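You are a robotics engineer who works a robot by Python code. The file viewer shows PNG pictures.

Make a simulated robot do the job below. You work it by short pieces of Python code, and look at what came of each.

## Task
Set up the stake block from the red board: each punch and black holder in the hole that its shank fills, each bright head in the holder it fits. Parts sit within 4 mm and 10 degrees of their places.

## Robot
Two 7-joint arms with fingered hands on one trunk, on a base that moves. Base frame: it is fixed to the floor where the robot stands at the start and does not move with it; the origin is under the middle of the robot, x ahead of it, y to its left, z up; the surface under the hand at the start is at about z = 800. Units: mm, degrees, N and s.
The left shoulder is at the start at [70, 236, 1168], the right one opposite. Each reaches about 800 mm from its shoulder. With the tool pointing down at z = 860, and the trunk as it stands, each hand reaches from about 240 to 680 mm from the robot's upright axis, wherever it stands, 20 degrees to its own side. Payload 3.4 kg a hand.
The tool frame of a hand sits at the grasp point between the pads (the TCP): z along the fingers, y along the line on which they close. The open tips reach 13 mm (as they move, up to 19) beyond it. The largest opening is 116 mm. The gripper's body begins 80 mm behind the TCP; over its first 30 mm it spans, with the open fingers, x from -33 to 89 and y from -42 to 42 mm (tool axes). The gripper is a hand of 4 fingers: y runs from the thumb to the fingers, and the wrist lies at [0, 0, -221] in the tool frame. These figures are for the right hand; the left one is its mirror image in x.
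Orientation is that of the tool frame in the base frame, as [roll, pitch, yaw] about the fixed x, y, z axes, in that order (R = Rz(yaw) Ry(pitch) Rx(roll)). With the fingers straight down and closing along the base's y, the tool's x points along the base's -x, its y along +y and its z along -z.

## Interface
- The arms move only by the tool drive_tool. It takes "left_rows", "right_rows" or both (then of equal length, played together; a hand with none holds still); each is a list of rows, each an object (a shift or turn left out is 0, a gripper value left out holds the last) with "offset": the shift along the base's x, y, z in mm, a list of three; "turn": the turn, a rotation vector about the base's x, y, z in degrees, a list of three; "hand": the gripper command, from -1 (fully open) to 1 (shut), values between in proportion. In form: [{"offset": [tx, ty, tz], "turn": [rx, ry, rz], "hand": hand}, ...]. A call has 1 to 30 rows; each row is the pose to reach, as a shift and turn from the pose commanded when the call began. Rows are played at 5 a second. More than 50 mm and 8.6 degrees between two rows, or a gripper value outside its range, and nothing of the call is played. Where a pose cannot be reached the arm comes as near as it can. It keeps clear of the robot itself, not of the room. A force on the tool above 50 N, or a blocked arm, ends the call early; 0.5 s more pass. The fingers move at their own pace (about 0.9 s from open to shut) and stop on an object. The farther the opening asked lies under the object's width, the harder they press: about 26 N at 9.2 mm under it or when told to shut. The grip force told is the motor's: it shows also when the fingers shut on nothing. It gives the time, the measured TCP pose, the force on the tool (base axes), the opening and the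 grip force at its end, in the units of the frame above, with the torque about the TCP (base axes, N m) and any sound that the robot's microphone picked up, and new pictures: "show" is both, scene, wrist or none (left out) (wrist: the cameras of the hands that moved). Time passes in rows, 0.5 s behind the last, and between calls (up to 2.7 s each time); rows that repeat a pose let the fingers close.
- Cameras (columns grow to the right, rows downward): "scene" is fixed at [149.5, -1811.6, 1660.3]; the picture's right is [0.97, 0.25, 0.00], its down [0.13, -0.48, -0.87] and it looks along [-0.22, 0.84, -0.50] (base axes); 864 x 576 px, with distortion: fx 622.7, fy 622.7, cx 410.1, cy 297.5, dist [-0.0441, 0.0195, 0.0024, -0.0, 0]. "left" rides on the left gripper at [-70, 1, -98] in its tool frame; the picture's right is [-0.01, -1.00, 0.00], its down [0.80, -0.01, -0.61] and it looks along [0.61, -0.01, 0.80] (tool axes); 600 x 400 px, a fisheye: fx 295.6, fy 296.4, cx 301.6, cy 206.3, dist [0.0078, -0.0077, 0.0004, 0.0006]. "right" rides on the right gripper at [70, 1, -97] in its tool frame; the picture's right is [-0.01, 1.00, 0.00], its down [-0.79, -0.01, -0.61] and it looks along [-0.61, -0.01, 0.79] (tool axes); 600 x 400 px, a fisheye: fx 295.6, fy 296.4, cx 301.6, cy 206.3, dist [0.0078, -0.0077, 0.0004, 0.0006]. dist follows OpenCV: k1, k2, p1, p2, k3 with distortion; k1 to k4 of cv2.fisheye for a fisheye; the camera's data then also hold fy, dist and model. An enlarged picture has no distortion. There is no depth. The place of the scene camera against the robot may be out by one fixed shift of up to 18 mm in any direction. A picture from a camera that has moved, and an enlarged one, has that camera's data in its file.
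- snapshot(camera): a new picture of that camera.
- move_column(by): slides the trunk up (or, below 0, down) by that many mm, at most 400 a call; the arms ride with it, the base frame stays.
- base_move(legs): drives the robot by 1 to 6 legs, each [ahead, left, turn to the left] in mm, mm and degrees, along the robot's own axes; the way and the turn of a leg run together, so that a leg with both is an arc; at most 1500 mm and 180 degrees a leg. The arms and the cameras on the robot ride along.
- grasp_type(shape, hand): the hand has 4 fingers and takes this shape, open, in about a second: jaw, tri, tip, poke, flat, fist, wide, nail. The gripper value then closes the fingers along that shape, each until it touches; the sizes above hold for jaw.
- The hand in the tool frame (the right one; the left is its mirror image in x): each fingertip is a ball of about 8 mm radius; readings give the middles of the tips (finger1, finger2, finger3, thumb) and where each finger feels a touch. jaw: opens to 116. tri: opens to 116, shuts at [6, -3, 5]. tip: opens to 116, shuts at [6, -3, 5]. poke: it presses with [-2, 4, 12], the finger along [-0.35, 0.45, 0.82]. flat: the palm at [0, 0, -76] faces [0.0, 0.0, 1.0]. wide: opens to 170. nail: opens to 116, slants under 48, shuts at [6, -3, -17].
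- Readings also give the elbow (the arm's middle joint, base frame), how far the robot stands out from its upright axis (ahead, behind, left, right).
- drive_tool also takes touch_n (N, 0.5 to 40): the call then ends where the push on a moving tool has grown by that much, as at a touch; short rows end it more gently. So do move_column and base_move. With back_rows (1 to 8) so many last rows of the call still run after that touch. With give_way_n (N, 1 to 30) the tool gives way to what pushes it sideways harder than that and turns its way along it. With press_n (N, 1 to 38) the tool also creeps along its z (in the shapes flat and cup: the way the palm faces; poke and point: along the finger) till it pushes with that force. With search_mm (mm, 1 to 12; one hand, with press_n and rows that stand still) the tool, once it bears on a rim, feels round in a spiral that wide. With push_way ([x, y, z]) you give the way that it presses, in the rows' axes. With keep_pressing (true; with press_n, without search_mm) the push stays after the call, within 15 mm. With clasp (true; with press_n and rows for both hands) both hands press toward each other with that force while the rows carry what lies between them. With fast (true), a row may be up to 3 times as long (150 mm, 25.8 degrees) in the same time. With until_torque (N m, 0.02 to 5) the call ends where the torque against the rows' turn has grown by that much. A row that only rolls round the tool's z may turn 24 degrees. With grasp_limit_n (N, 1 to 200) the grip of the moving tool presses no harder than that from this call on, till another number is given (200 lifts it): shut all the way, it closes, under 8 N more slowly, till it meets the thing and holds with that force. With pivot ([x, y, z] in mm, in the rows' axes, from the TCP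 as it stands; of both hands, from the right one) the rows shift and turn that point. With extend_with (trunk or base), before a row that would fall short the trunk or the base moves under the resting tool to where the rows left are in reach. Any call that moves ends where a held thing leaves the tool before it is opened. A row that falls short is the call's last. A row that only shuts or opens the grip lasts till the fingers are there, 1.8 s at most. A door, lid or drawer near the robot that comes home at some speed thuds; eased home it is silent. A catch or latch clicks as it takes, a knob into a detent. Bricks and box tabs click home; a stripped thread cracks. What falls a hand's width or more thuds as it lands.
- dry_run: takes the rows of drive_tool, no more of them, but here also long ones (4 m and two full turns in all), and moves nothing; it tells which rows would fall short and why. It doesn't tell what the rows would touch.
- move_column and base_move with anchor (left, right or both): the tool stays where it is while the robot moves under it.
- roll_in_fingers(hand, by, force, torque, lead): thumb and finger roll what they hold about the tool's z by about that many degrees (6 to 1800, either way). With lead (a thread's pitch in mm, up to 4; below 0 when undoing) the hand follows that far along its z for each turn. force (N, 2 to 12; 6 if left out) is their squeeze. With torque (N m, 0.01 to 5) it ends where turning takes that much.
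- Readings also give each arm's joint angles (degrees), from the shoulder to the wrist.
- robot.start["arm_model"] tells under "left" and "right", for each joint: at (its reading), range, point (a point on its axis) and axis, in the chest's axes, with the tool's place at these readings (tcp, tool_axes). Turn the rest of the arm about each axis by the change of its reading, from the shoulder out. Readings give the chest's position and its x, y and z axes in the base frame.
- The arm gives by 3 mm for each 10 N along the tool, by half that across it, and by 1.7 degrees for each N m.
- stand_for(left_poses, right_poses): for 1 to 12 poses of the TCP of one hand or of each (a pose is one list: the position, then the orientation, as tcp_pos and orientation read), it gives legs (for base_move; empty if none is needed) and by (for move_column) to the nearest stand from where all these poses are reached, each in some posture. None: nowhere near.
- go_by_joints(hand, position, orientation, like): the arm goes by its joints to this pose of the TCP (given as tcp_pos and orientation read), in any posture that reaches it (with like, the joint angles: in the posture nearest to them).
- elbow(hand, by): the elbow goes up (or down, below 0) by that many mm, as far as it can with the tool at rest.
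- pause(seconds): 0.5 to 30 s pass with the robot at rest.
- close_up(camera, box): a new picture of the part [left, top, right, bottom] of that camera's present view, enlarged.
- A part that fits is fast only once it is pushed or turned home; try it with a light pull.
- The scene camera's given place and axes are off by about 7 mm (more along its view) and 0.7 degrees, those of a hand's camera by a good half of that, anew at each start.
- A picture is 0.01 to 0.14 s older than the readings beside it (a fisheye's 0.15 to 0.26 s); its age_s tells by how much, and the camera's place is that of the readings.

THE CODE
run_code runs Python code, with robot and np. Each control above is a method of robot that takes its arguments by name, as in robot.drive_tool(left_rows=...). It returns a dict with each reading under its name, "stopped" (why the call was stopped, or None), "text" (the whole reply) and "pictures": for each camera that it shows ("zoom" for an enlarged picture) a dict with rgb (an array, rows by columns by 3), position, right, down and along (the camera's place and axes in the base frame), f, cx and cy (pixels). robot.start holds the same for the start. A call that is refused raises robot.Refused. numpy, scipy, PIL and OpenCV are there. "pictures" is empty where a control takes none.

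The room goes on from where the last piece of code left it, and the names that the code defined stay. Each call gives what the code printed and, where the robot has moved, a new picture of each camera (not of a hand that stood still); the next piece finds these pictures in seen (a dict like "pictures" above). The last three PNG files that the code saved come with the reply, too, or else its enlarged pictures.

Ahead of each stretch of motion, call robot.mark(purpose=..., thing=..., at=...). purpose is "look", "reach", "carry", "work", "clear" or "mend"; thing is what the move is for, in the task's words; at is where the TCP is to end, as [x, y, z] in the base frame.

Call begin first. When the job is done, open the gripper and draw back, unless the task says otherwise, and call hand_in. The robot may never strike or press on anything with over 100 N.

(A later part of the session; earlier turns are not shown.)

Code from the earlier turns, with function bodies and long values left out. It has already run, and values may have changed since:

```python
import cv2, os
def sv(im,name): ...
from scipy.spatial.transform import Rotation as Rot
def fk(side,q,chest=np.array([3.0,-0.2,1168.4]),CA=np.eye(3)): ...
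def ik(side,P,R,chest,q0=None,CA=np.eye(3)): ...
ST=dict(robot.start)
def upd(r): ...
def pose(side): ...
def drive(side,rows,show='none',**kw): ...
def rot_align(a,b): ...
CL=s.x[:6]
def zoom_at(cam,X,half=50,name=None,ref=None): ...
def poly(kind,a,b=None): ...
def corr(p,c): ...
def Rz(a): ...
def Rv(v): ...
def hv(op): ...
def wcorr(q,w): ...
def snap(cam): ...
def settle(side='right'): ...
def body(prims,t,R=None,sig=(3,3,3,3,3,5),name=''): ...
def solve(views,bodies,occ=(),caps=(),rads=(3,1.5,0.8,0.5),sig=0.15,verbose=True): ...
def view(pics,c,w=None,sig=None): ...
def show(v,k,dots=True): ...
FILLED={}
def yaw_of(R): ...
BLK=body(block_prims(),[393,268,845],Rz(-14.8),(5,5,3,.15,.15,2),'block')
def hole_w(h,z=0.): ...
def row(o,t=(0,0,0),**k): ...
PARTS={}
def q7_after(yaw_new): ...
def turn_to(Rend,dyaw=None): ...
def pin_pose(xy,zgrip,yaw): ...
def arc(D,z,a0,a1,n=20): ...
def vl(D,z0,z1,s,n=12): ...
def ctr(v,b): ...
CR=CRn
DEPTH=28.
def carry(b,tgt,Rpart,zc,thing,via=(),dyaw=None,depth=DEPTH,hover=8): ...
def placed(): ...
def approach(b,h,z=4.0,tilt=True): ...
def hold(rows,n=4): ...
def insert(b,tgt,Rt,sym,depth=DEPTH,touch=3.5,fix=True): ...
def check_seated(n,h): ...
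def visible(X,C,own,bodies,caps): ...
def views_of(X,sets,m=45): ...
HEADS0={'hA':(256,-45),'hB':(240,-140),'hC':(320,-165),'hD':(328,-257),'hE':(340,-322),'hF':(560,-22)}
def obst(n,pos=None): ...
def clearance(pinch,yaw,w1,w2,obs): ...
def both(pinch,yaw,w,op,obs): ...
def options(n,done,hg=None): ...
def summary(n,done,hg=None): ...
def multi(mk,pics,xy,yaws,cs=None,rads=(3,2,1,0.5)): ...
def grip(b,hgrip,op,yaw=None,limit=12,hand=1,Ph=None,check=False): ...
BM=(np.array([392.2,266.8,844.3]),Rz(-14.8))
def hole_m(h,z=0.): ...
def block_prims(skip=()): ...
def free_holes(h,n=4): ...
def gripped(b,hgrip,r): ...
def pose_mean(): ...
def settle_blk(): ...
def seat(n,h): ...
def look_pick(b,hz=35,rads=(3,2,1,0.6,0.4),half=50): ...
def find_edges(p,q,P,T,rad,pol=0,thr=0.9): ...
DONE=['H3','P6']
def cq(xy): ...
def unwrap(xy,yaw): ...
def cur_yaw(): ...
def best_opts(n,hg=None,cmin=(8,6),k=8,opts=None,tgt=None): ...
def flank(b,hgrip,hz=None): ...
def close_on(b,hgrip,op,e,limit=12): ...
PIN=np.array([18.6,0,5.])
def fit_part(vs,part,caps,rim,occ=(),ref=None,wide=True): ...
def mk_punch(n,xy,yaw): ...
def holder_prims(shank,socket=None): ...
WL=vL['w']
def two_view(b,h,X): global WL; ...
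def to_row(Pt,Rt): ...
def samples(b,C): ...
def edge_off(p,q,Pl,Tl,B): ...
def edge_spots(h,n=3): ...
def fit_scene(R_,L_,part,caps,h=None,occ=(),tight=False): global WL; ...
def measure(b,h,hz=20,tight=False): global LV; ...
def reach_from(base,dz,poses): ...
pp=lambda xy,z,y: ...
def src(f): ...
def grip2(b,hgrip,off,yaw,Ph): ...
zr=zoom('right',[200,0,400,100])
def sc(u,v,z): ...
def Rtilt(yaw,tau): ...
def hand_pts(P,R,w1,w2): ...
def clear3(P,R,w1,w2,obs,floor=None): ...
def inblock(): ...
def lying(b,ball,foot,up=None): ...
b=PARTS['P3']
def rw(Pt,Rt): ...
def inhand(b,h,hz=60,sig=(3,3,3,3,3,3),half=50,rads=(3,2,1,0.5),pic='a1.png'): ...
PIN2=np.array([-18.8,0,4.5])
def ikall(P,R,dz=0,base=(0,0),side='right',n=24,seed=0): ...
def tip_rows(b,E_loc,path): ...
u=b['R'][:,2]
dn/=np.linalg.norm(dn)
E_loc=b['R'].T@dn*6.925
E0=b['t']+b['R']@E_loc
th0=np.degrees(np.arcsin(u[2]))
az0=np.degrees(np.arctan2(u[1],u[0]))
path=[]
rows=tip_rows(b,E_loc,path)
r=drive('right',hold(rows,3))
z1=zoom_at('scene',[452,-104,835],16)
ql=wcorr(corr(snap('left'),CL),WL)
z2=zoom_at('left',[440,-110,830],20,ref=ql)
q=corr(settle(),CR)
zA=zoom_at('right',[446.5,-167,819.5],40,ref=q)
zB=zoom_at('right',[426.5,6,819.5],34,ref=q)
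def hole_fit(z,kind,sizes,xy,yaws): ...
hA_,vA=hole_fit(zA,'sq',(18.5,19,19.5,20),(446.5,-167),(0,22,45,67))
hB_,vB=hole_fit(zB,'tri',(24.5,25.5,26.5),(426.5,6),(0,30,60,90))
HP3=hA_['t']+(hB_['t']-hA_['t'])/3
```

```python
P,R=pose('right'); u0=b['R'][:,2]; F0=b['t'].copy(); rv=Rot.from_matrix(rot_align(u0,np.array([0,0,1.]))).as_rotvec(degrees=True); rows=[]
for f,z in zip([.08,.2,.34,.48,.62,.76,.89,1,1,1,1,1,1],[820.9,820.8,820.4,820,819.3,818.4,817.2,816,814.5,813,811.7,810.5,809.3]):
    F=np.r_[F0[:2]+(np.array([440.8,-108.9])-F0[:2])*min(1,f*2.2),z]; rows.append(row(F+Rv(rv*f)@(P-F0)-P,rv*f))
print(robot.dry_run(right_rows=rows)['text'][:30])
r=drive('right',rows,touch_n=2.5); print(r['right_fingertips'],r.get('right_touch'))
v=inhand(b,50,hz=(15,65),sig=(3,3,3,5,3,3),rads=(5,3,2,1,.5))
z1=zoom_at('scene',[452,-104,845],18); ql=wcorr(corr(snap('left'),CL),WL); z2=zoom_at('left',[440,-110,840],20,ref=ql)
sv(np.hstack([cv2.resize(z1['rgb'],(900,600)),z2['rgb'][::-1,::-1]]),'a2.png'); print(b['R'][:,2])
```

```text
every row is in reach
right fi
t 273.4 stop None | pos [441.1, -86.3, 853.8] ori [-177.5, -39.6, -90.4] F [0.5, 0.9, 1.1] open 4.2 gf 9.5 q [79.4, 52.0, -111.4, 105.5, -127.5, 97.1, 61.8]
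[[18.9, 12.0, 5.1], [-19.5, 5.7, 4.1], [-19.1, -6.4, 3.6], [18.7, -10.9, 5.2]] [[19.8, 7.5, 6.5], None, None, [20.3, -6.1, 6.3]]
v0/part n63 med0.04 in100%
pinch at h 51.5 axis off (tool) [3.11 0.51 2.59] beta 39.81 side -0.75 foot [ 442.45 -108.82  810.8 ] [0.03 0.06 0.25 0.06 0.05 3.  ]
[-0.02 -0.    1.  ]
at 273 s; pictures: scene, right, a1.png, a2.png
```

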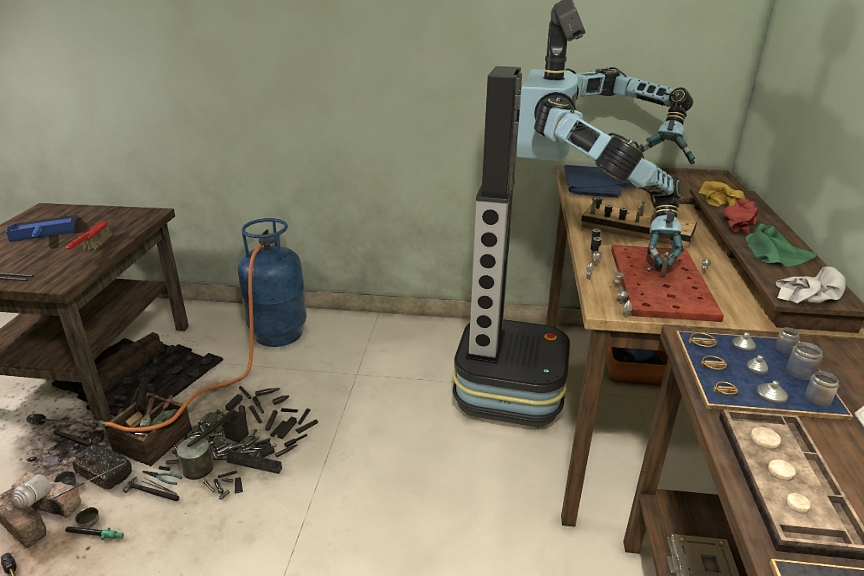

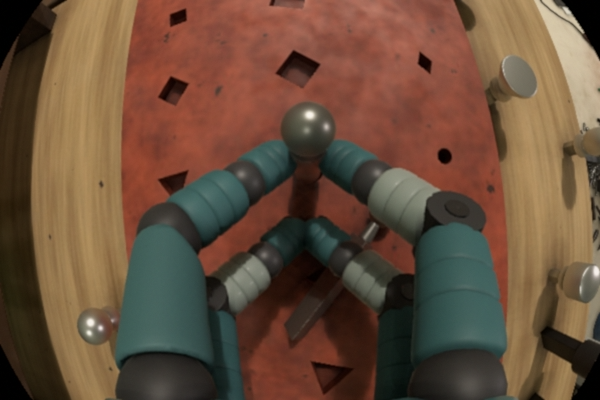

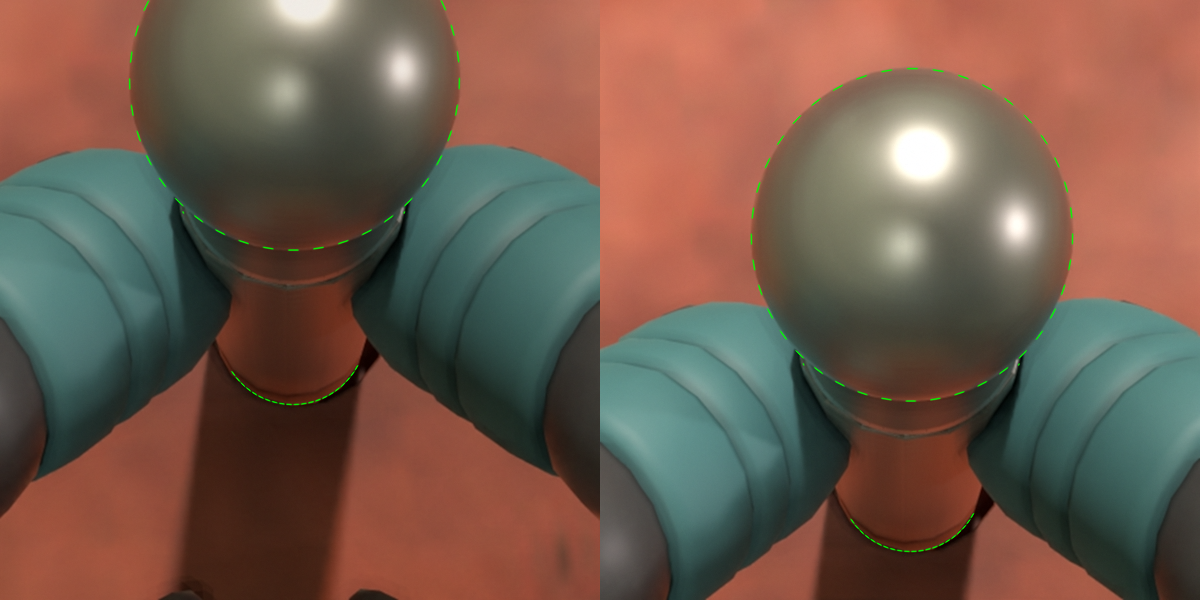

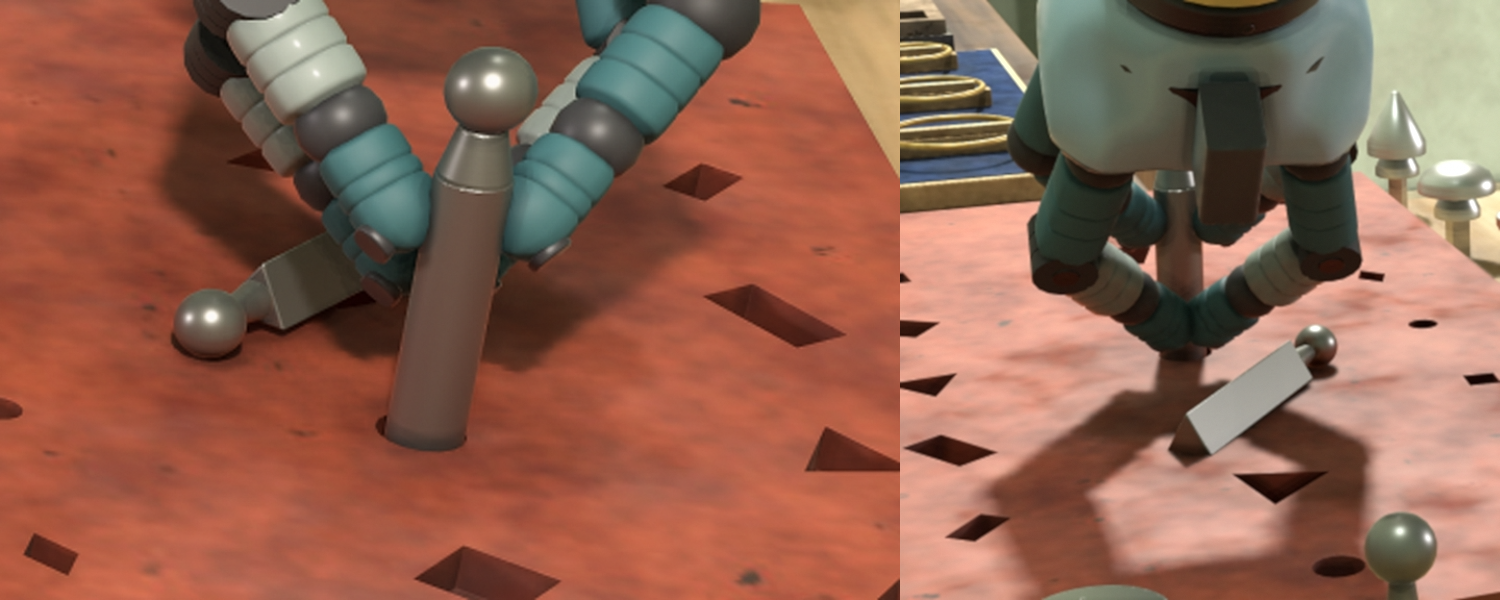

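```python
settle(); P,R=pose('right'); b['inh']=None; b['t']=np.array([442.3,-108.8,810.7]); b['R']=np.eye(3); b['zmin']=10
Pg,Rg=pin_pose(b['t'],b['t'][2]+54.5,-100); robot.mark(purpose='mend',thing='round punch',at=[float(v) for v in Pg])
rv=Rot.from_matrix(Rg@R.T).as_rotvec(degrees=True); X0=P+R@PIN; X1=Pg+Rg@PIN
r=upd(robot.drive_tool(right_rows=[row([0,0,0],hand=hv(27))]))
rows=[row(X0+(X1-X0)*f-Rv(rv*f)@R@PIN-P,rv*f) for f in (.1,.28,.47,.66,.84,.95,1)]
r=drive('right',hold(rows,3)); b['sig'][5]=.01; e=flank(b,54.5); print(np.degrees(b['R'][:2,2]))
```

```text
t 277.3 stop None | pos [445.1, -91.2, 869.1] ori [179.9, -0.3, -100.2] F [-0.4, 0.6, 0.9] open 26.5 gf 0.1 q [78.6, 73.7, -98.3, 103.7, -98.3, 72.2, 41.7]
v0/part n99 med0.03 in98%
off the pinch point (tool) [-0.92 -0.62 -0.94] yaw -0.0 z 811.6737504336593
[0.21 0.29]
at 277 s; pictures: scene, right, a1.png
```

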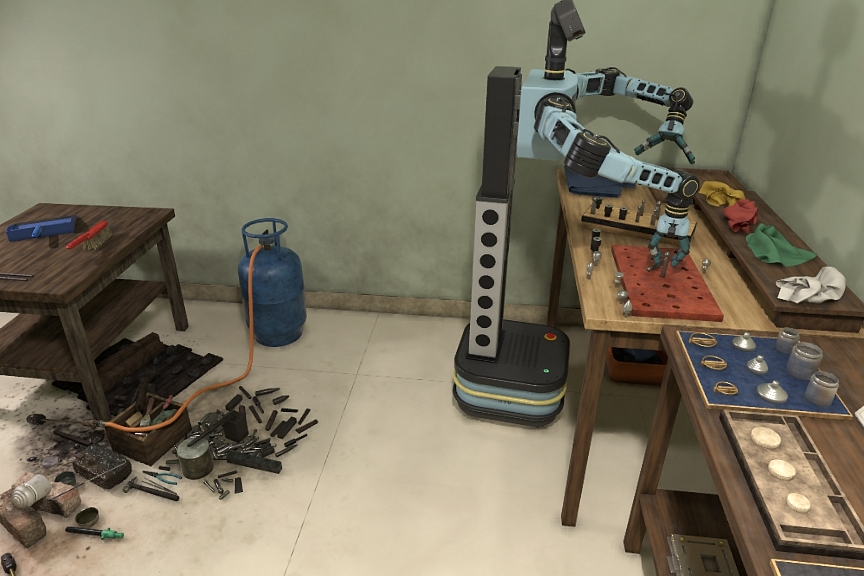

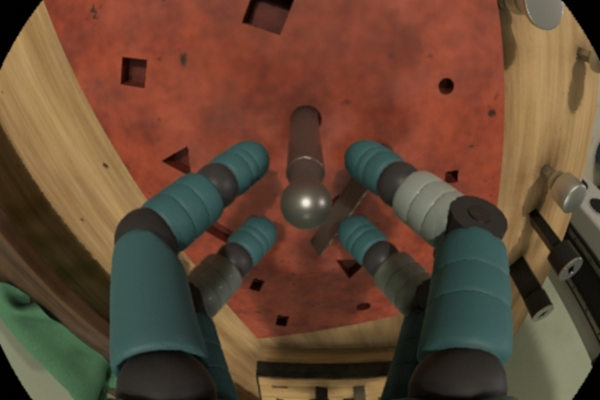

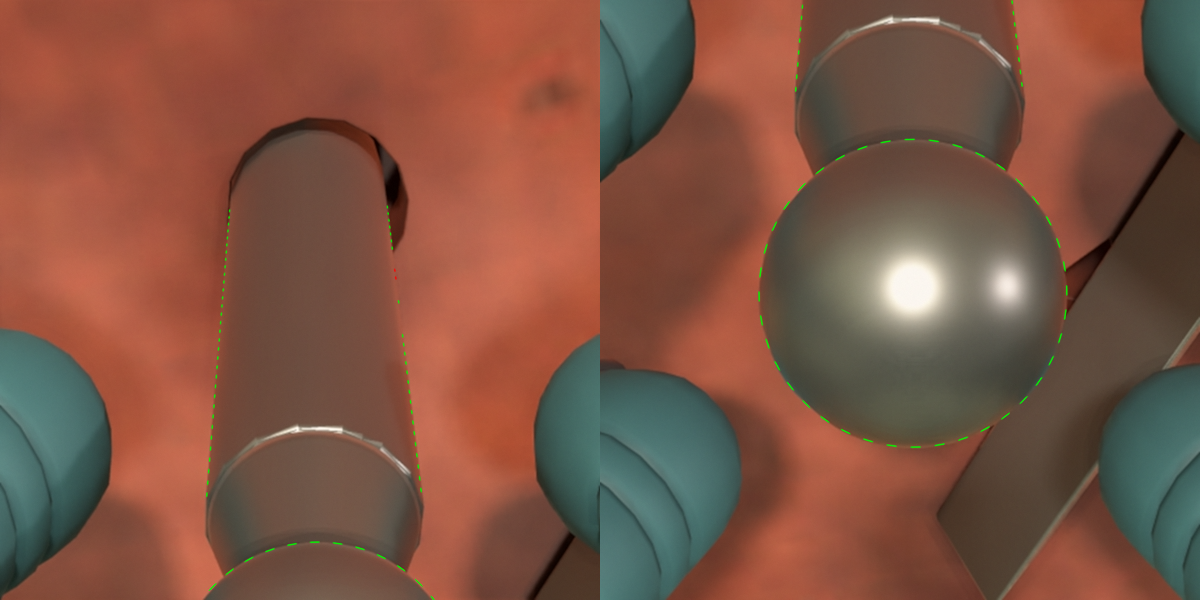

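```python
P,R=pose('right'); o=R@np.array([-1.2,-0.7,-0.3])
r=drive('right',[row(o,hand=hv(22))]*2+[row(o,hand=hv(18)),row(o,hand=1),row(o,hand=1),row(o,hand=1)],grasp_limit_n=12); gripped(b,54.5,r); b['zmin']=10; e=flank(b,54.5); print(np.degrees(b['R'][:2,2]))
P,R=pose('right'); b['inh']=(R.T@(b['t']-P),R.T@b['R']); b['zmin']=None
q=corr(snap('right'),CR); V15={n:zoom_at('right',[*xy,825],40,ref=q) for n,xy in dict(hA=HEADS0['hA'],H2=(253,-3),H1=(253,60)).items()}
sv(np.hstack([cv2.resize(V15[n]['rgb'],(400,400)) for n in V15]),'a2.png')
```

```text
t 278.8 stop None | pos [445.9, -90.4, 871.0] ori [180.0, -0.4, -100.1] F [-0.7, -0.4, -0.1] open 15.1 gf 11.6 q [78.6, 73.5, -98.2, 103.7, -98.3, 72.3, 41.9]
tips [[19.3, 10.9, 2.7], [-19.3, 5.8, 1.0], [-19.2, -5.9, 1.2], [19.4, -12.9, 2.9]] touch [[18.9, 6.1, 3.3], None, None, [18.4, -7.6, 3.3]]
v0/part n76 med0.03 in100%
off the pinch point (tool) [-0.07 -1.43 -1.04] yaw -0.0 z 812.1317479271447
[2.48 0.53]
at 279 s; pictures: scene, right, a1.png, a2.png
```

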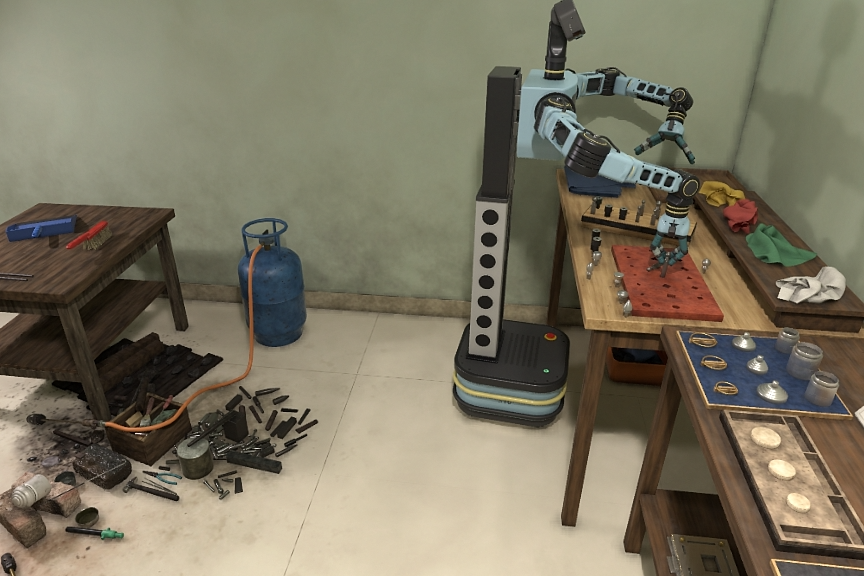

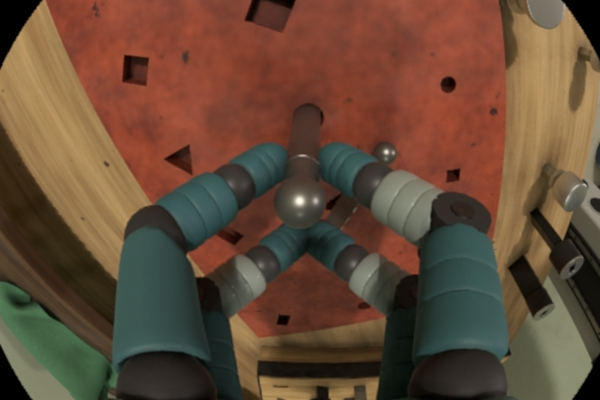

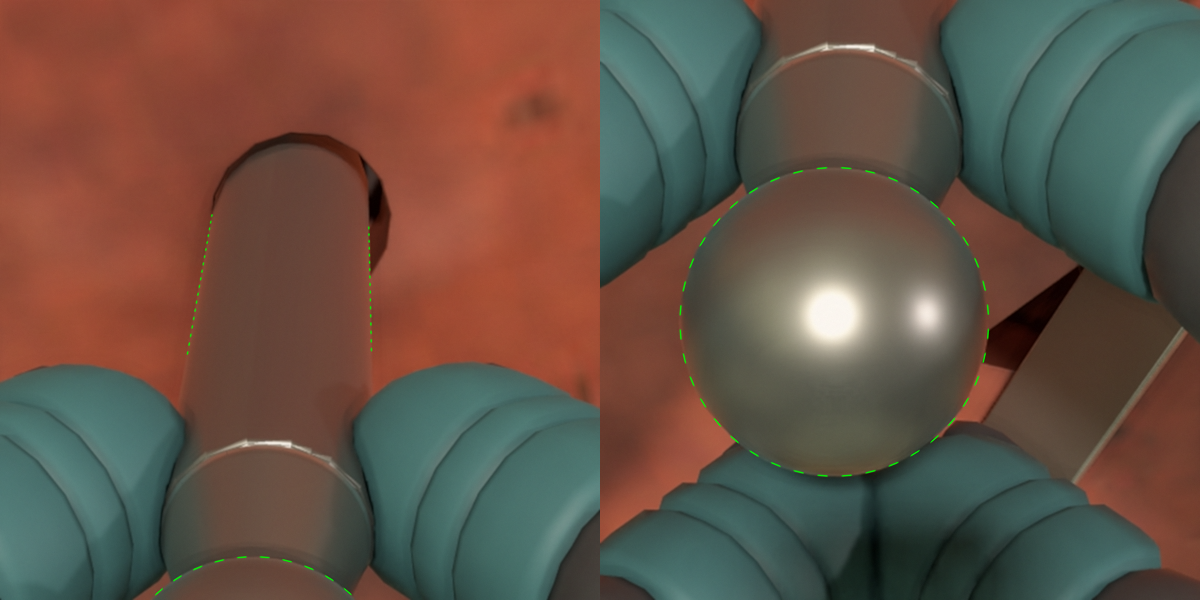

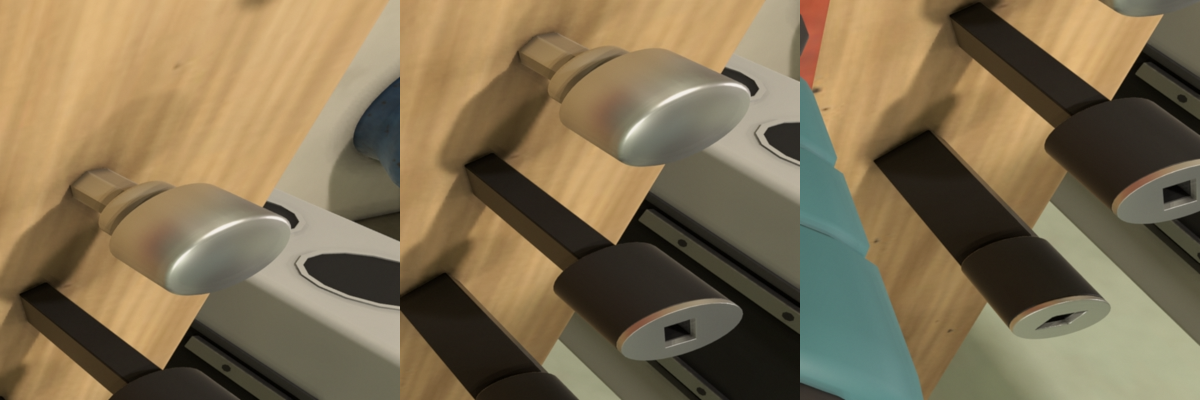

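```python
b['b0']=25
r=carry(b,hole_m('B1'),Rz(-143+100.1)@b['R'],988,'round punch',hover=10,via=[[400,150,988]])
if r and not r['stopped']: e=measure(b,'B1')
```

```text
t 283.3 stop None | pos [320.0, 337.2, 912.7] ori [-180.0, 0.2, -142.9] F [-0.2, -0.7, -1.4] open 11.8 gf 12.1 q [83.4, 6.5, -99.6, 107.9, -99.9, 82.1, 155.4]
scores [133, 131, 105, 108, 134, 131, 118, 102, 139, 145, 127, 96, 147, 117, 113, 105]
v0/block n118 med0.02 in100% | v0/part n100 med0.06 in100% | v1/block n129 med0.04 in99% | v1/part n54 med0.09 in98%
foot-hole (block axes) [-0.26  3.84  8.05] tilt [ 2.19 -1.06] yaw -27.71 sd [0.03 0.03 0.07 0.04 0.04 0.01] | block [389.9  267.04 843.93] -14.83
in hand [18.28  1.54 60.09] lean [-0.55 -2.51]
at 283 s; pictures: scene, right, a1.png
```

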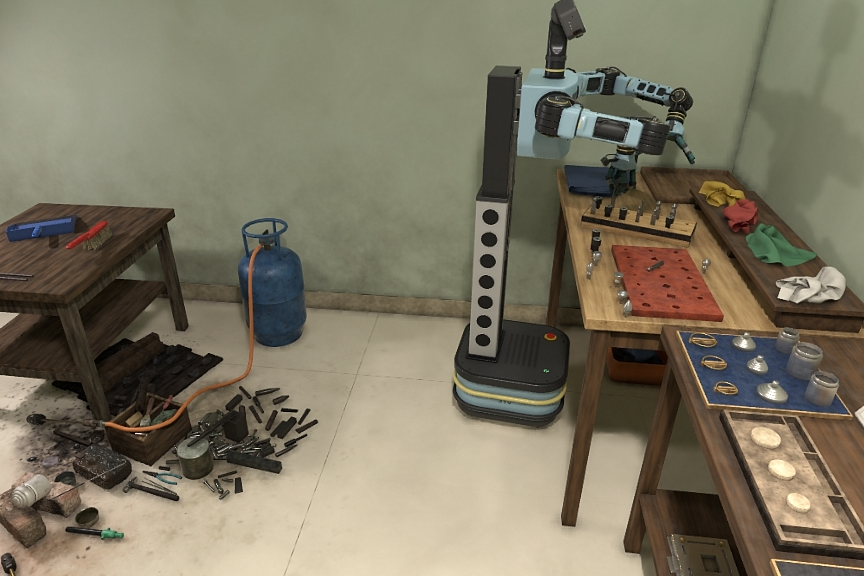

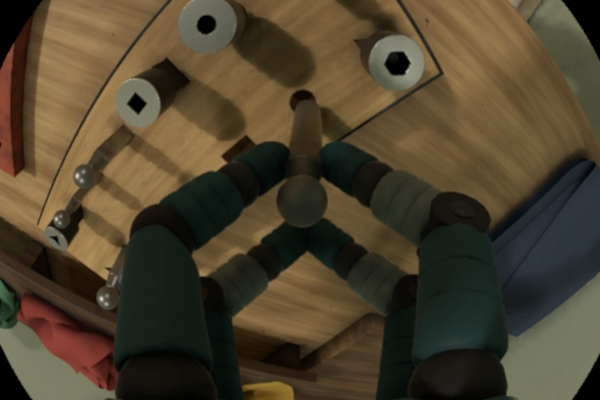

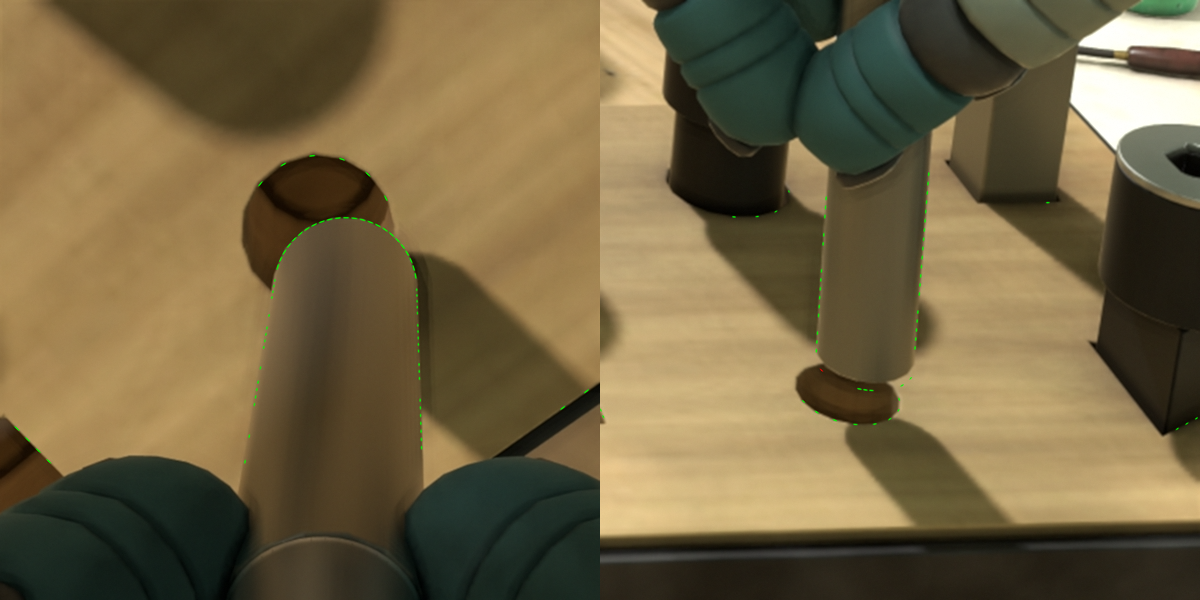

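```python
b['inh']=(b['inh'][0]+[0,0,-1.6],b['inh'][1]); P,R=pose('right'); b['t']=P+R@b['inh'][0]
r=approach(b,'B1',5); e=measure(b,'B1')
```

```text
move [-2.61 -2.15 -4.49] [-1.58 -1.84 -0.  ]
t 285.2 stop None | pos [317.0, 334.4, 907.9] ori [-177.9, 0.7, -142.7] F [-0.4, -0.1, -0.8] open 11.8 gf 12.2 q [83.6, 5.6, -100.8, 108.6, -101.4, 82.8, 157.5]
scores [158, 156, 104, 130, 126, 157, 147, 116, 118, 143, 150, 92, 112, 158, 132, 124]
v0/block n97 med0.02 in100% | v0/part n103 med0.04 in100% | v1/block n147 med0.04 in100% | v1/part n71 med0.06 in100%
foot-hole (block axes) [-1.   -0.88  4.21] tilt [ 0.19 -0.38] yaw -27.72 sd [0.03 0.03 0.05 0.04 0.04 0.01] | block [392.03 266.92 844.5 ] -14.87
in hand [18.62  1.53 59.22] lean [-0.37 -2.51]
at 285 s; pictures: scene, right, a1.png
```

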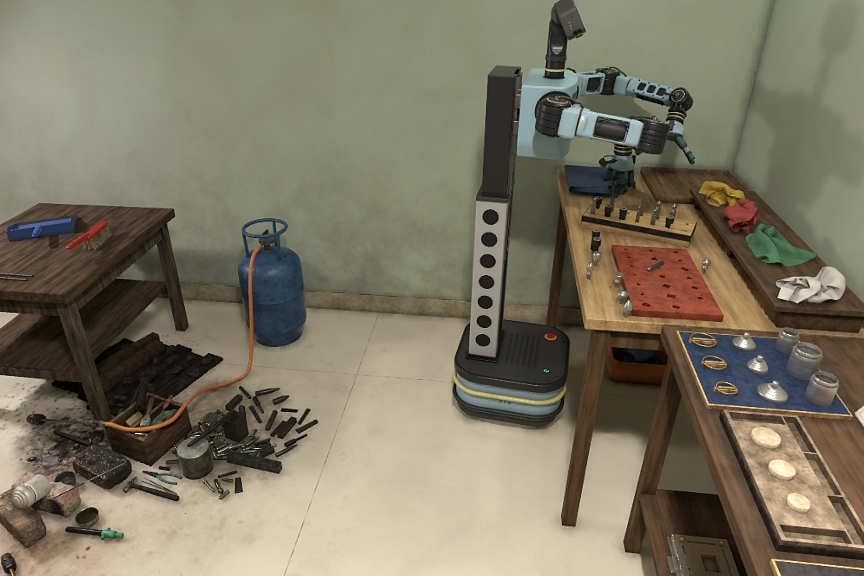

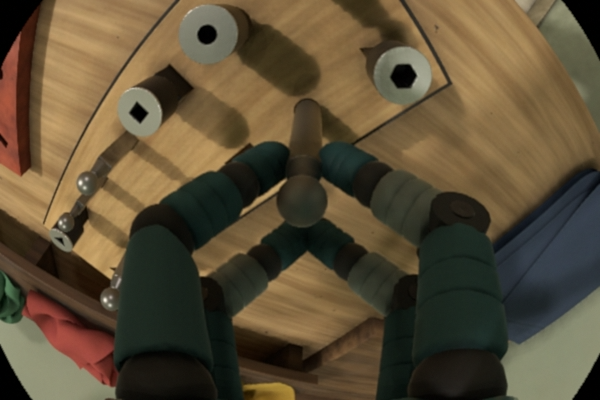

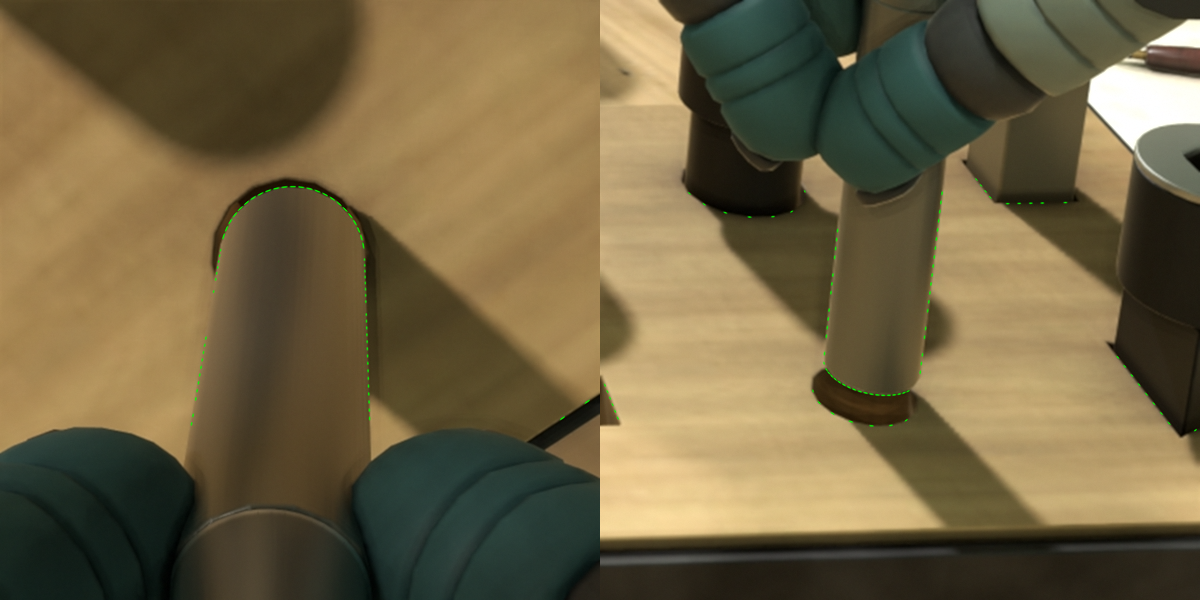

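```python
r=insert(b,hole_w('B1'),BLK['R'],0,touch=3)
```

```text
t 289.2 stop stopped in row 17 (right hand): the force on the tool changed by as much as was asked; the commanded pose now lies on the row's line, as far along as the tool got | pos [317.2, 334.4, 875.9] ori [-178.0, 0.7, -142.9] F [-0.8, 1.9, -0.2] open 13.6 gf 12.1 q [80.7, 5.1, -104.2, 106.2, -104.9, 79.9, 156.8]
rows 17 foot depth -28.0 touch [[19.7, 6.3, 3.5], None, None, [18.9, -8.0, 2.8]]
at 289 s; pictures: scene, right
```

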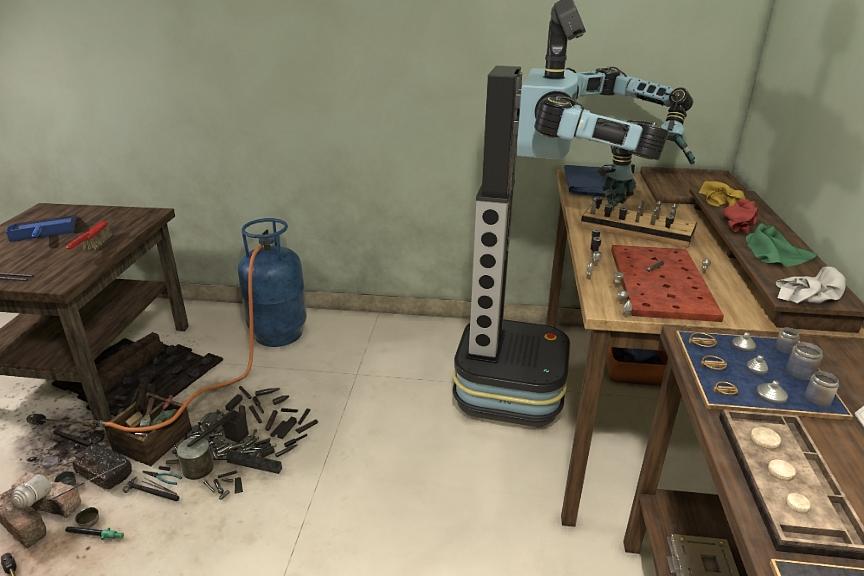

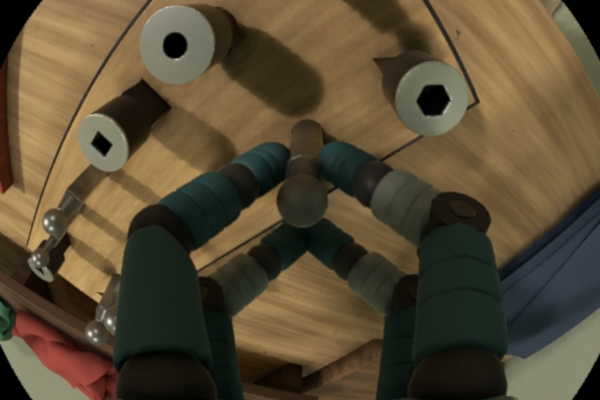

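```python
q=corr(snap('right'),CR); SK={h:zoom_at('right',hole_w(h,37.5),34,ref=q) for h in('A1','A2','B0')}
seat('P3','B1'); DONE.append('P3')
P,R=pose('right'); ql=wcorr(corr(snap('left'),CL),WL); z1=zoom_at('left',P+[0,0,110],110,ref=ql); z2=zoom_at('scene',P+[0,0,110],55)
sv(np.hstack([z1['rgb'][::-1,::-1],cv2.resize(z2['rgb'],(900,600))]),'a1.png'); sv(np.hstack([SK[h]['rgb'] for h in SK]),'a2.png')
b=PARTS['P2']; b['inh']=None
ridge0=np.array([447.1,-20.8]); ridge1=np.array([412.7,-71.9]); u=(ridge1-ridge0)/np.linalg.norm(ridge1-ridge0)
lying(b,np.r_[ridge0+u*77.7,826.0],np.r_[ridge0,823.4],up=180); v=view([zr],CR); b['sig']=np.array([3,3,.3,.3,.3,3]); b['piv']=40
solve([v],[b],rads=(2,1,.5)); print(b['t'],b['R']); sv(show(v,0),'a3.png')
for dz in (0,-80):
    for tau in (65,72):
        Rg=Rtilt(56,tau); s=ikall(b['t']+b['R'][:,2]*72-Rg@PIN2,Rg,dz,n=10); print(dz,tau,[(round(m),q.round().astype(int).tolist(),e.round().astype(int).tolist()) for m,q,e in s[:3]])
```

```text
v0/part n142 med0.06 in93%
[447.38 -21.27 824.71] [[-0.    0.82 -0.57]
 [-0.04 -0.57 -0.82]
 [-1.    0.02  0.03]]
0 65 [(36, [57, 86, -111, 89, 13, 47, 130], [114, -229, 1183]), (36, [58, 86, -111, 89, 14, 47, 130], [114, -229, 1183]), (25, [-30, 76, -10, 89, -13, 47, 147], [69, -223, 1142])]
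0 72 [(41, [48, 82, -106, 83, 21, 57, 123], [123, -226, 1168]), (30, [59, 82, -117, 83, 24, 57, 121], [129, -225, 1172]), (27, [-26, 69, -11, 83, -15, 56, 145], [60, -211, 1110])]
-80 65 [(41, [-16, 106, -38, 102, 26, 49, 127], [118, -226, 1186]), (30, [36, 99, -80, 102, 5, 45, 142], [77, -233, 1150]), (20, [-46, 127, -28, 102, -122, -64, -73], [208, -185, 1225])]
-80 72 [(45, [-21, 101, -34, 97, 28, 56, 123], [116, -230, 1164]), (38, [43, 96, -90, 97, 13, 52, 134], [81, -233, 1136]), (21, [84, 97, -126, 97, 5, 52, 140], [66, -233, 1121])]
at 289 s; pictures: a1.png, a2.png, a3.png
```

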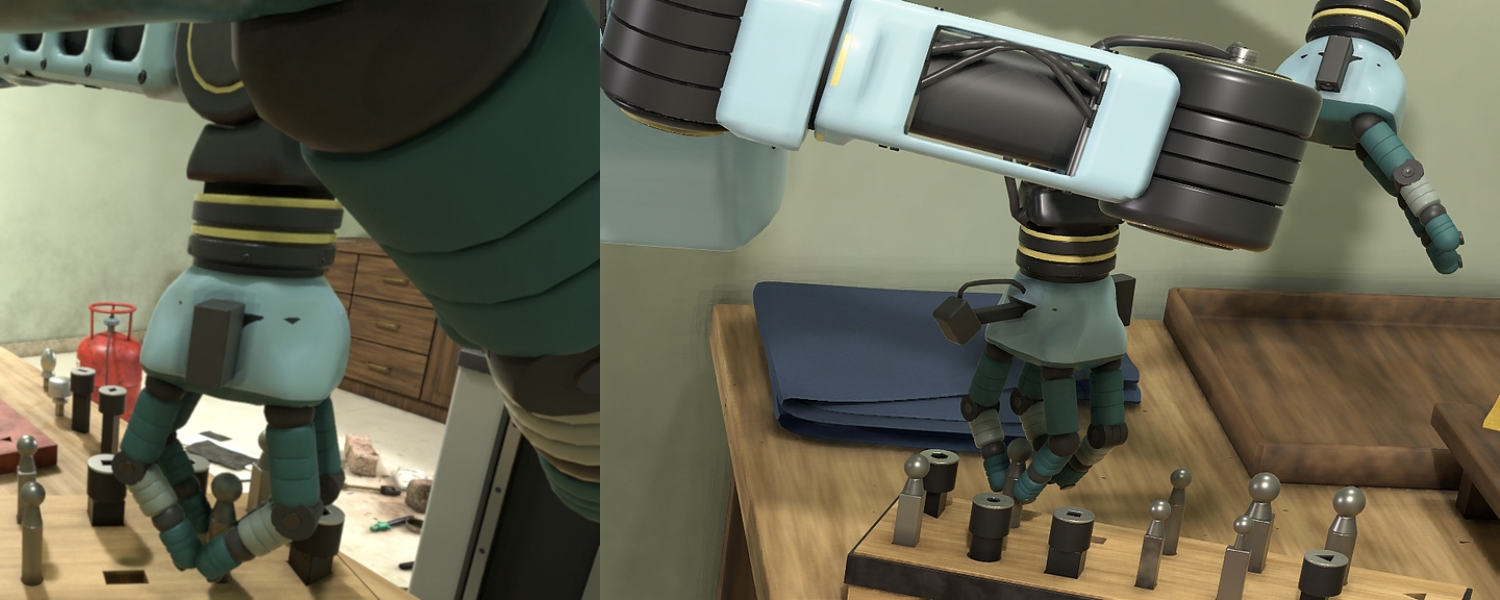

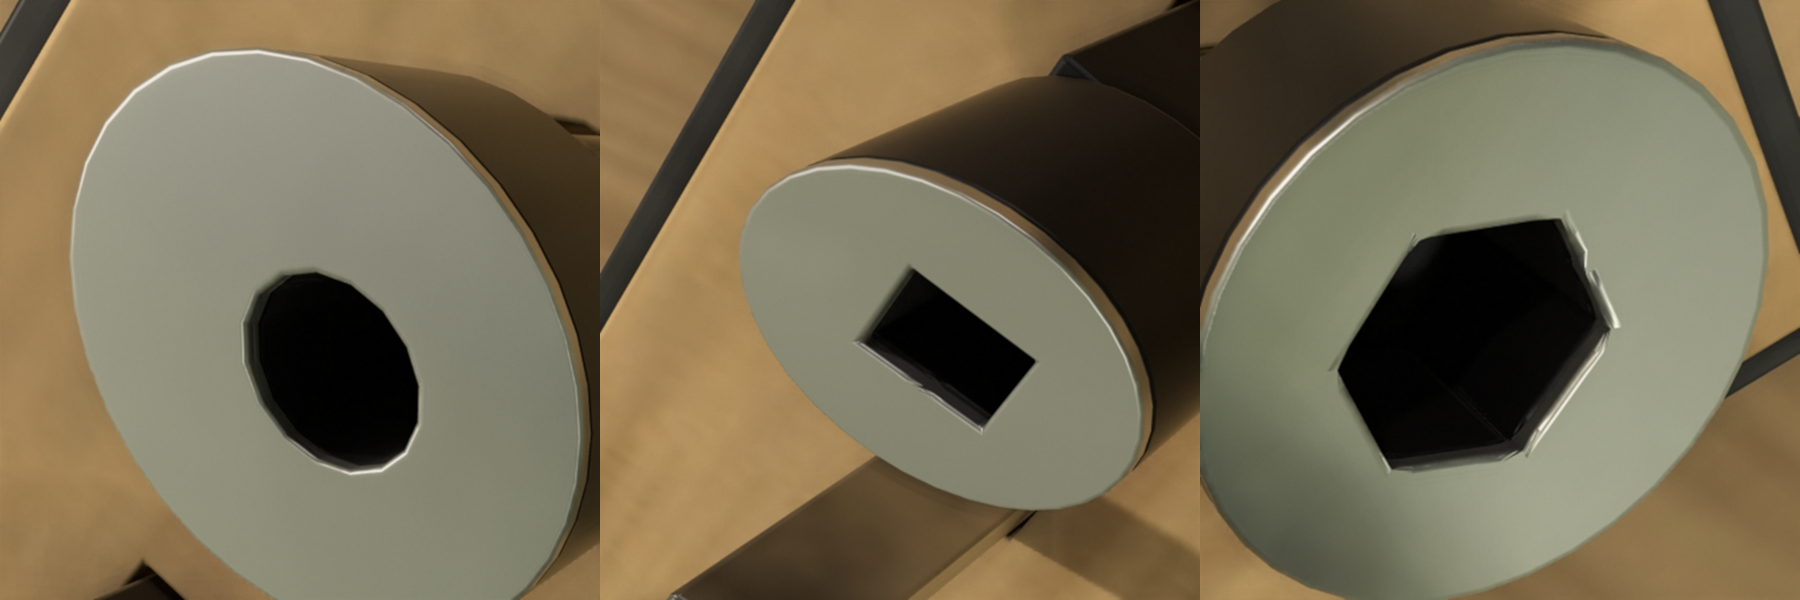

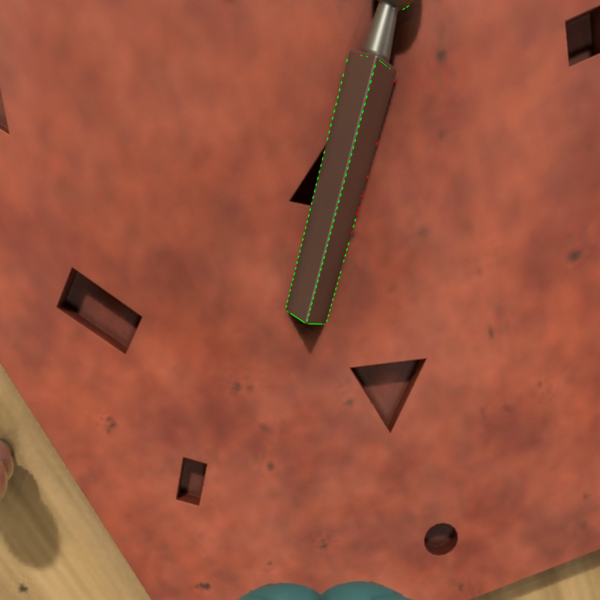

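```python
from scipy.spatial.transform import Slerp
b=PARTS['P2']; lying(b,np.array([447.4,-21.3,823.4])+77.5*np.array([-0.57,-0.821,0.034]),np.array([447.4,-21.3,823.4]),up=180)
Bc=b['t']+b['R'][:,2]*b['zc']; az=np.degrees(np.arctan2(-b['R'][1,2],-b['R'][0,2])); print(Bc,az)
Rg=Rtilt(az,63); Pg=Bc+[0,0,1.5]-Rg@PIN2; Ph=Pg+[0,0,35]
settle(); P,R=pose('right'); ch=np.array(ST['chest position']); q0=np.array(ST['right_joint angles'])
q1,e=ik('right',Ph,Rg,ch,np.array([65,86,-115,89,13,47,130.])); print(q1.round(),e)
def rows_from(Ps,Rs,hands=None):
    P,R=pose('right'); return [row(p-P,Rot.from_matrix(r_@R.T).as_rotvec(degrees=True),**({} if hands is None else {'hand':float(hands[k])})) for k,(p,r_) in enumerate(zip(Ps,Rs))]
for u in np.linspace(0,1,9):
    p,T,pts=fk('right',q0+(q1-q0)*u,ch); print(round(u,2),p.round(),T[:,2].round(2),T[:,0].round(2),pts[5].round())
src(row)
```

```text
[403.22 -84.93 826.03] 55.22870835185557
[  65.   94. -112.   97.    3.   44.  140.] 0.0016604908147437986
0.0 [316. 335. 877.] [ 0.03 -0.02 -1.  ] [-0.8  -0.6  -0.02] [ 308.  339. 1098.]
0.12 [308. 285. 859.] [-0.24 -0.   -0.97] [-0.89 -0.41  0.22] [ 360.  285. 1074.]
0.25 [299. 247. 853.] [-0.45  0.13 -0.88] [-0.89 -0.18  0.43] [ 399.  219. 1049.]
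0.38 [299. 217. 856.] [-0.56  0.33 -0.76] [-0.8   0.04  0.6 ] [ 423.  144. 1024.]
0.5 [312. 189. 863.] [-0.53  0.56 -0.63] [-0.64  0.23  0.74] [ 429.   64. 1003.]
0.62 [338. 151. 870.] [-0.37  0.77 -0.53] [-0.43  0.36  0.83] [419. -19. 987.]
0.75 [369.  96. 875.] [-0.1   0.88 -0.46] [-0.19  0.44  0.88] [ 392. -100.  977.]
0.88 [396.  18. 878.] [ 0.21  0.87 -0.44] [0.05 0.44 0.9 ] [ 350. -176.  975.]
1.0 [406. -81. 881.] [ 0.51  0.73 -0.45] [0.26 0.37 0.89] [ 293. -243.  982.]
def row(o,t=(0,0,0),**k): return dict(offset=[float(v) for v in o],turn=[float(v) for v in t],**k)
at 289 s; pictures: none, as the robot has not moved
```

```python
def resample(Ps,Rs,vmax=44,wmax=8.2,ease=2.5):
    Ps=np.array(Ps); Rr=Rot.from_matrix(np.array(Rs))
    d=np.maximum(np.linalg.norm(np.diff(Ps,axis=0),axis=1)/vmax,np.degrees((Rr[1:]*Rr[:-1].inv()).magnitude())/wmax)+1e-9; s=np.r_[0,np.cumsum(d)]
    for n in range(1,120):
        k=np.arange(n)+.5; w=np.minimum(1,np.minimum((k+.3)/ease,(n-k+.3)/ease))
        if w.sum()>=s[-1]: break
    u=np.minimum(np.cumsum(w)/w.sum()*s[-1],s[-1])
    return np.c_[[np.interp(u,s,Ps[:,j]) for j in range(3)]].T,Slerp(s,Rr)(u).as_matrix()
sm=lambda x:(lambda t:t*t*(3-2*t))(np.clip(x,0,1))
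settle(); P,R=pose('right'); Ps,Rs=[],[]
p0,T0,_=fk('right',q0,ch)
for s in np.linspace(0,1,120):
    u=np.clip((s-0.1)/0.9,0,1); u=u*u/(u+0.06)*1.06; p,T,_=fk('right',q0+(q1-q0)*u,ch)
    xy=p[:2]+(P-p0)[:2]*(1-u)+np.array([25,0])*np.sin(np.pi*u)
    z=P[2]+(962-P[2])*np.sin(min(1,s/0.22)*np.pi/2)+(Ph[2]-962)*sm((s-0.72)/0.28)
    Ps.append(np.r_[xy,z]); Rs.append(T if s>0 else R)
Pk,Rk=resample(Ps,Rs); hands=[hv(23+(26-23)*min(1,k/8)*(k>4)) for k in range(len(Pk))]
rows=rows_from(Pk,Rk,hands); print(len(rows),[p.round().tolist() for p in Pk[:6]])
ob=[o for h,n in FILLED.items() if n!='P3' for o in obst(n,hole_m(h,-DEPTH))]; print([int(clear3(p,r_,20,20,ob+obst('H1')+obst('H2')+[(320,-165,15,850),(256,-45,15,850)],819.5)) for p,r_ in zip(Pk,Rk)] if 'H1' in PARTS and 'H2' in PARTS else [int(clear3(p,r_,20,20,ob+[(253,60,13,866),(253,-3,13,866),(320,-165,15,850),(256,-45,15,850)],819.5)) for p,r_ in zip(Pk,Rk)])
d_=robot.dry_run(right_rows=rows[::2]+[rows[-1]]); print(d_['text'])
```

```text
25 [[318.0, 334.0, 890.0], [318.0, 334.0, 921.0], [319.0, 319.0, 953.0], [319.0, 299.0, 961.0], [319.0, 282.0, 962.0], [319.0, 266.0, 962.0]]
[13, 31, 62, 65, 62, 56, 55, 56, 59, 57, 54, 53, 55, 61, 71, 86, 99, 105, 93, 78, 62, 48, 38, 35, 34]
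every row is in reach
right fingertips at the last pose, as now bent (base frame): [[422.0, -78.0, 896.0], [407.0, -90.0, 863.0], [397.0, -83.0, 863.0], [402.0, -64.0, 896.0]]
at 289 s; pictures: scene
```

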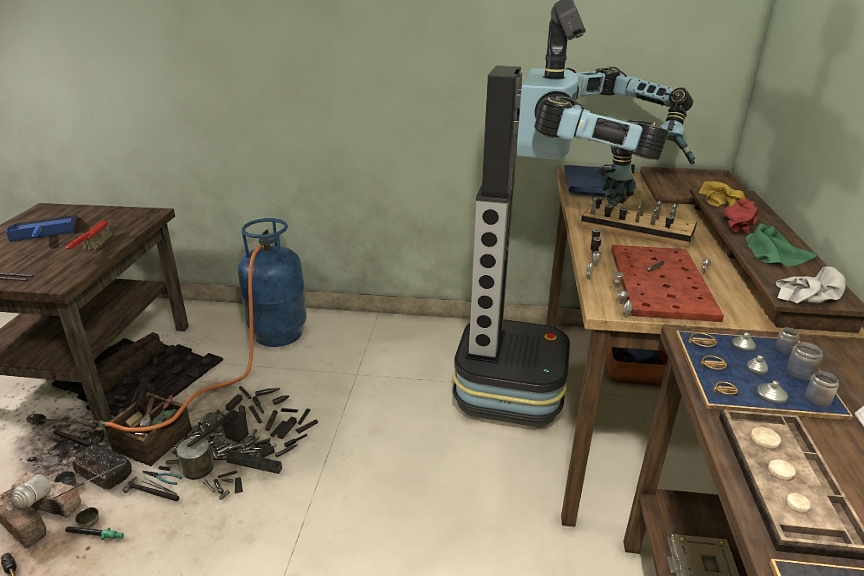

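```python
def tipup(b,Pp,Rp,fs,dpsi=120,th1=88,E_loc=np.array([3.9,0,0.])):
    u0=b['R'][:,2]; E0=b['t']+b['R']@E_loc; th0=np.degrees(np.arcsin(u0[2])); az0=np.degrees(np.arctan2(u0[1],u0[0]))
    ax=np.array([np.sin(np.radians(az0)),-np.cos(np.radians(az0)),0]); out=[]
    for f in fs:
        dR=Rz(dpsi*f**1.15)@Rv(ax*(th1-th0)*f); out.append((E0+dR@(Pp-E0),dR@Rp))
    return out
print(b['R']@np.array([3.9,0,0.]))
tp=tipup(b,Pg,Rg,np.linspace(0,1,7)[1:]); it,iR=Rg.T@(b['t']-Pg),Rg.T@b['R']
for k in (0,120,240): 
    Rh=BM[1]@Rz(k)@iR.T; print(k,yaw_of(Rh),Rh[:,2])
Rh=BM[1]@Rz(120)@iR.T; Pb=hole_m('B6')-Rh@it
chain=[(Pk[k],Rk[k]) for k in (2,6,9,12,15,18,21,24)]+[(Pg,Rg)]+tp+[(tp[-1][0]+[30,60,85],Rz(50)@tp[-1][1]),(Pb+[0,-60,80],Rh),(Pb+[0,0,10],Rh),(Pb+[0,0,-28],Rh)]
print(robot.dry_run(right_rows=rows_from([c[0] for c in chain],[c[1] for c in chain]))['text'])
qq=q1.copy()
for p,r_ in chain[8:]:
    qq,e=ik('right',p,r_,ch,qq); print(p.round(),qq.round(),round(e,1))
```

```text
[-0.08 -0.11 -3.9 ]
0 165.20000000000002 [ 0.41 -0.11 -0.91]
120 -74.8 [-0.11  0.41 -0.91]
240 45.199999999999974 [-0.3  -0.3  -0.91]
every row is in reach
right fingertips at the last pose, as now bent (base frame): [[544.0, 221.0, 878.0], [540.0, 255.0, 895.0], [552.0, 258.0, 895.0], [567.0, 227.0, 878.0]]
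[406. -81. 846.] [  62.   88. -114.   91.   11.   45.  131.] 0.0
[426. -82. 864.] [  74.   85. -112.   89.  -27.   50.  162.] 0.0
[447. -72. 878.] [  88.   75. -115.   86.  -49.   62.  172.] 0.0
[459. -54. 889.] [ 101.   65. -126.   89.  -62.   65.  172.] 0.0
[458. -34. 895.] [ 109.   60. -132.  100.  -78.   64.  172.] 0.0
[445. -20. 897.] [ 113.   63. -135.  117. -101.   62.  172.] 0.0
[426. -20. 894.] [ 113.   78. -140.  132. -129.   57.  161.] 0.0
[456.  40. 979.] [ 119.   75. -128.  124.  -90.   55.   92.] 0.0
[551. 179. 998.] [  95.   33. -102.   73.  -59.   73.   19.] 0.0
[551. 239. 928.] [  88.   22. -104.   67.  -62.   65.   21.] 0.0
[551. 239. 890.] [  84.   21. -105.   63.  -62.   62.   18.] 0.0
at 289 s; pictures: scene
```

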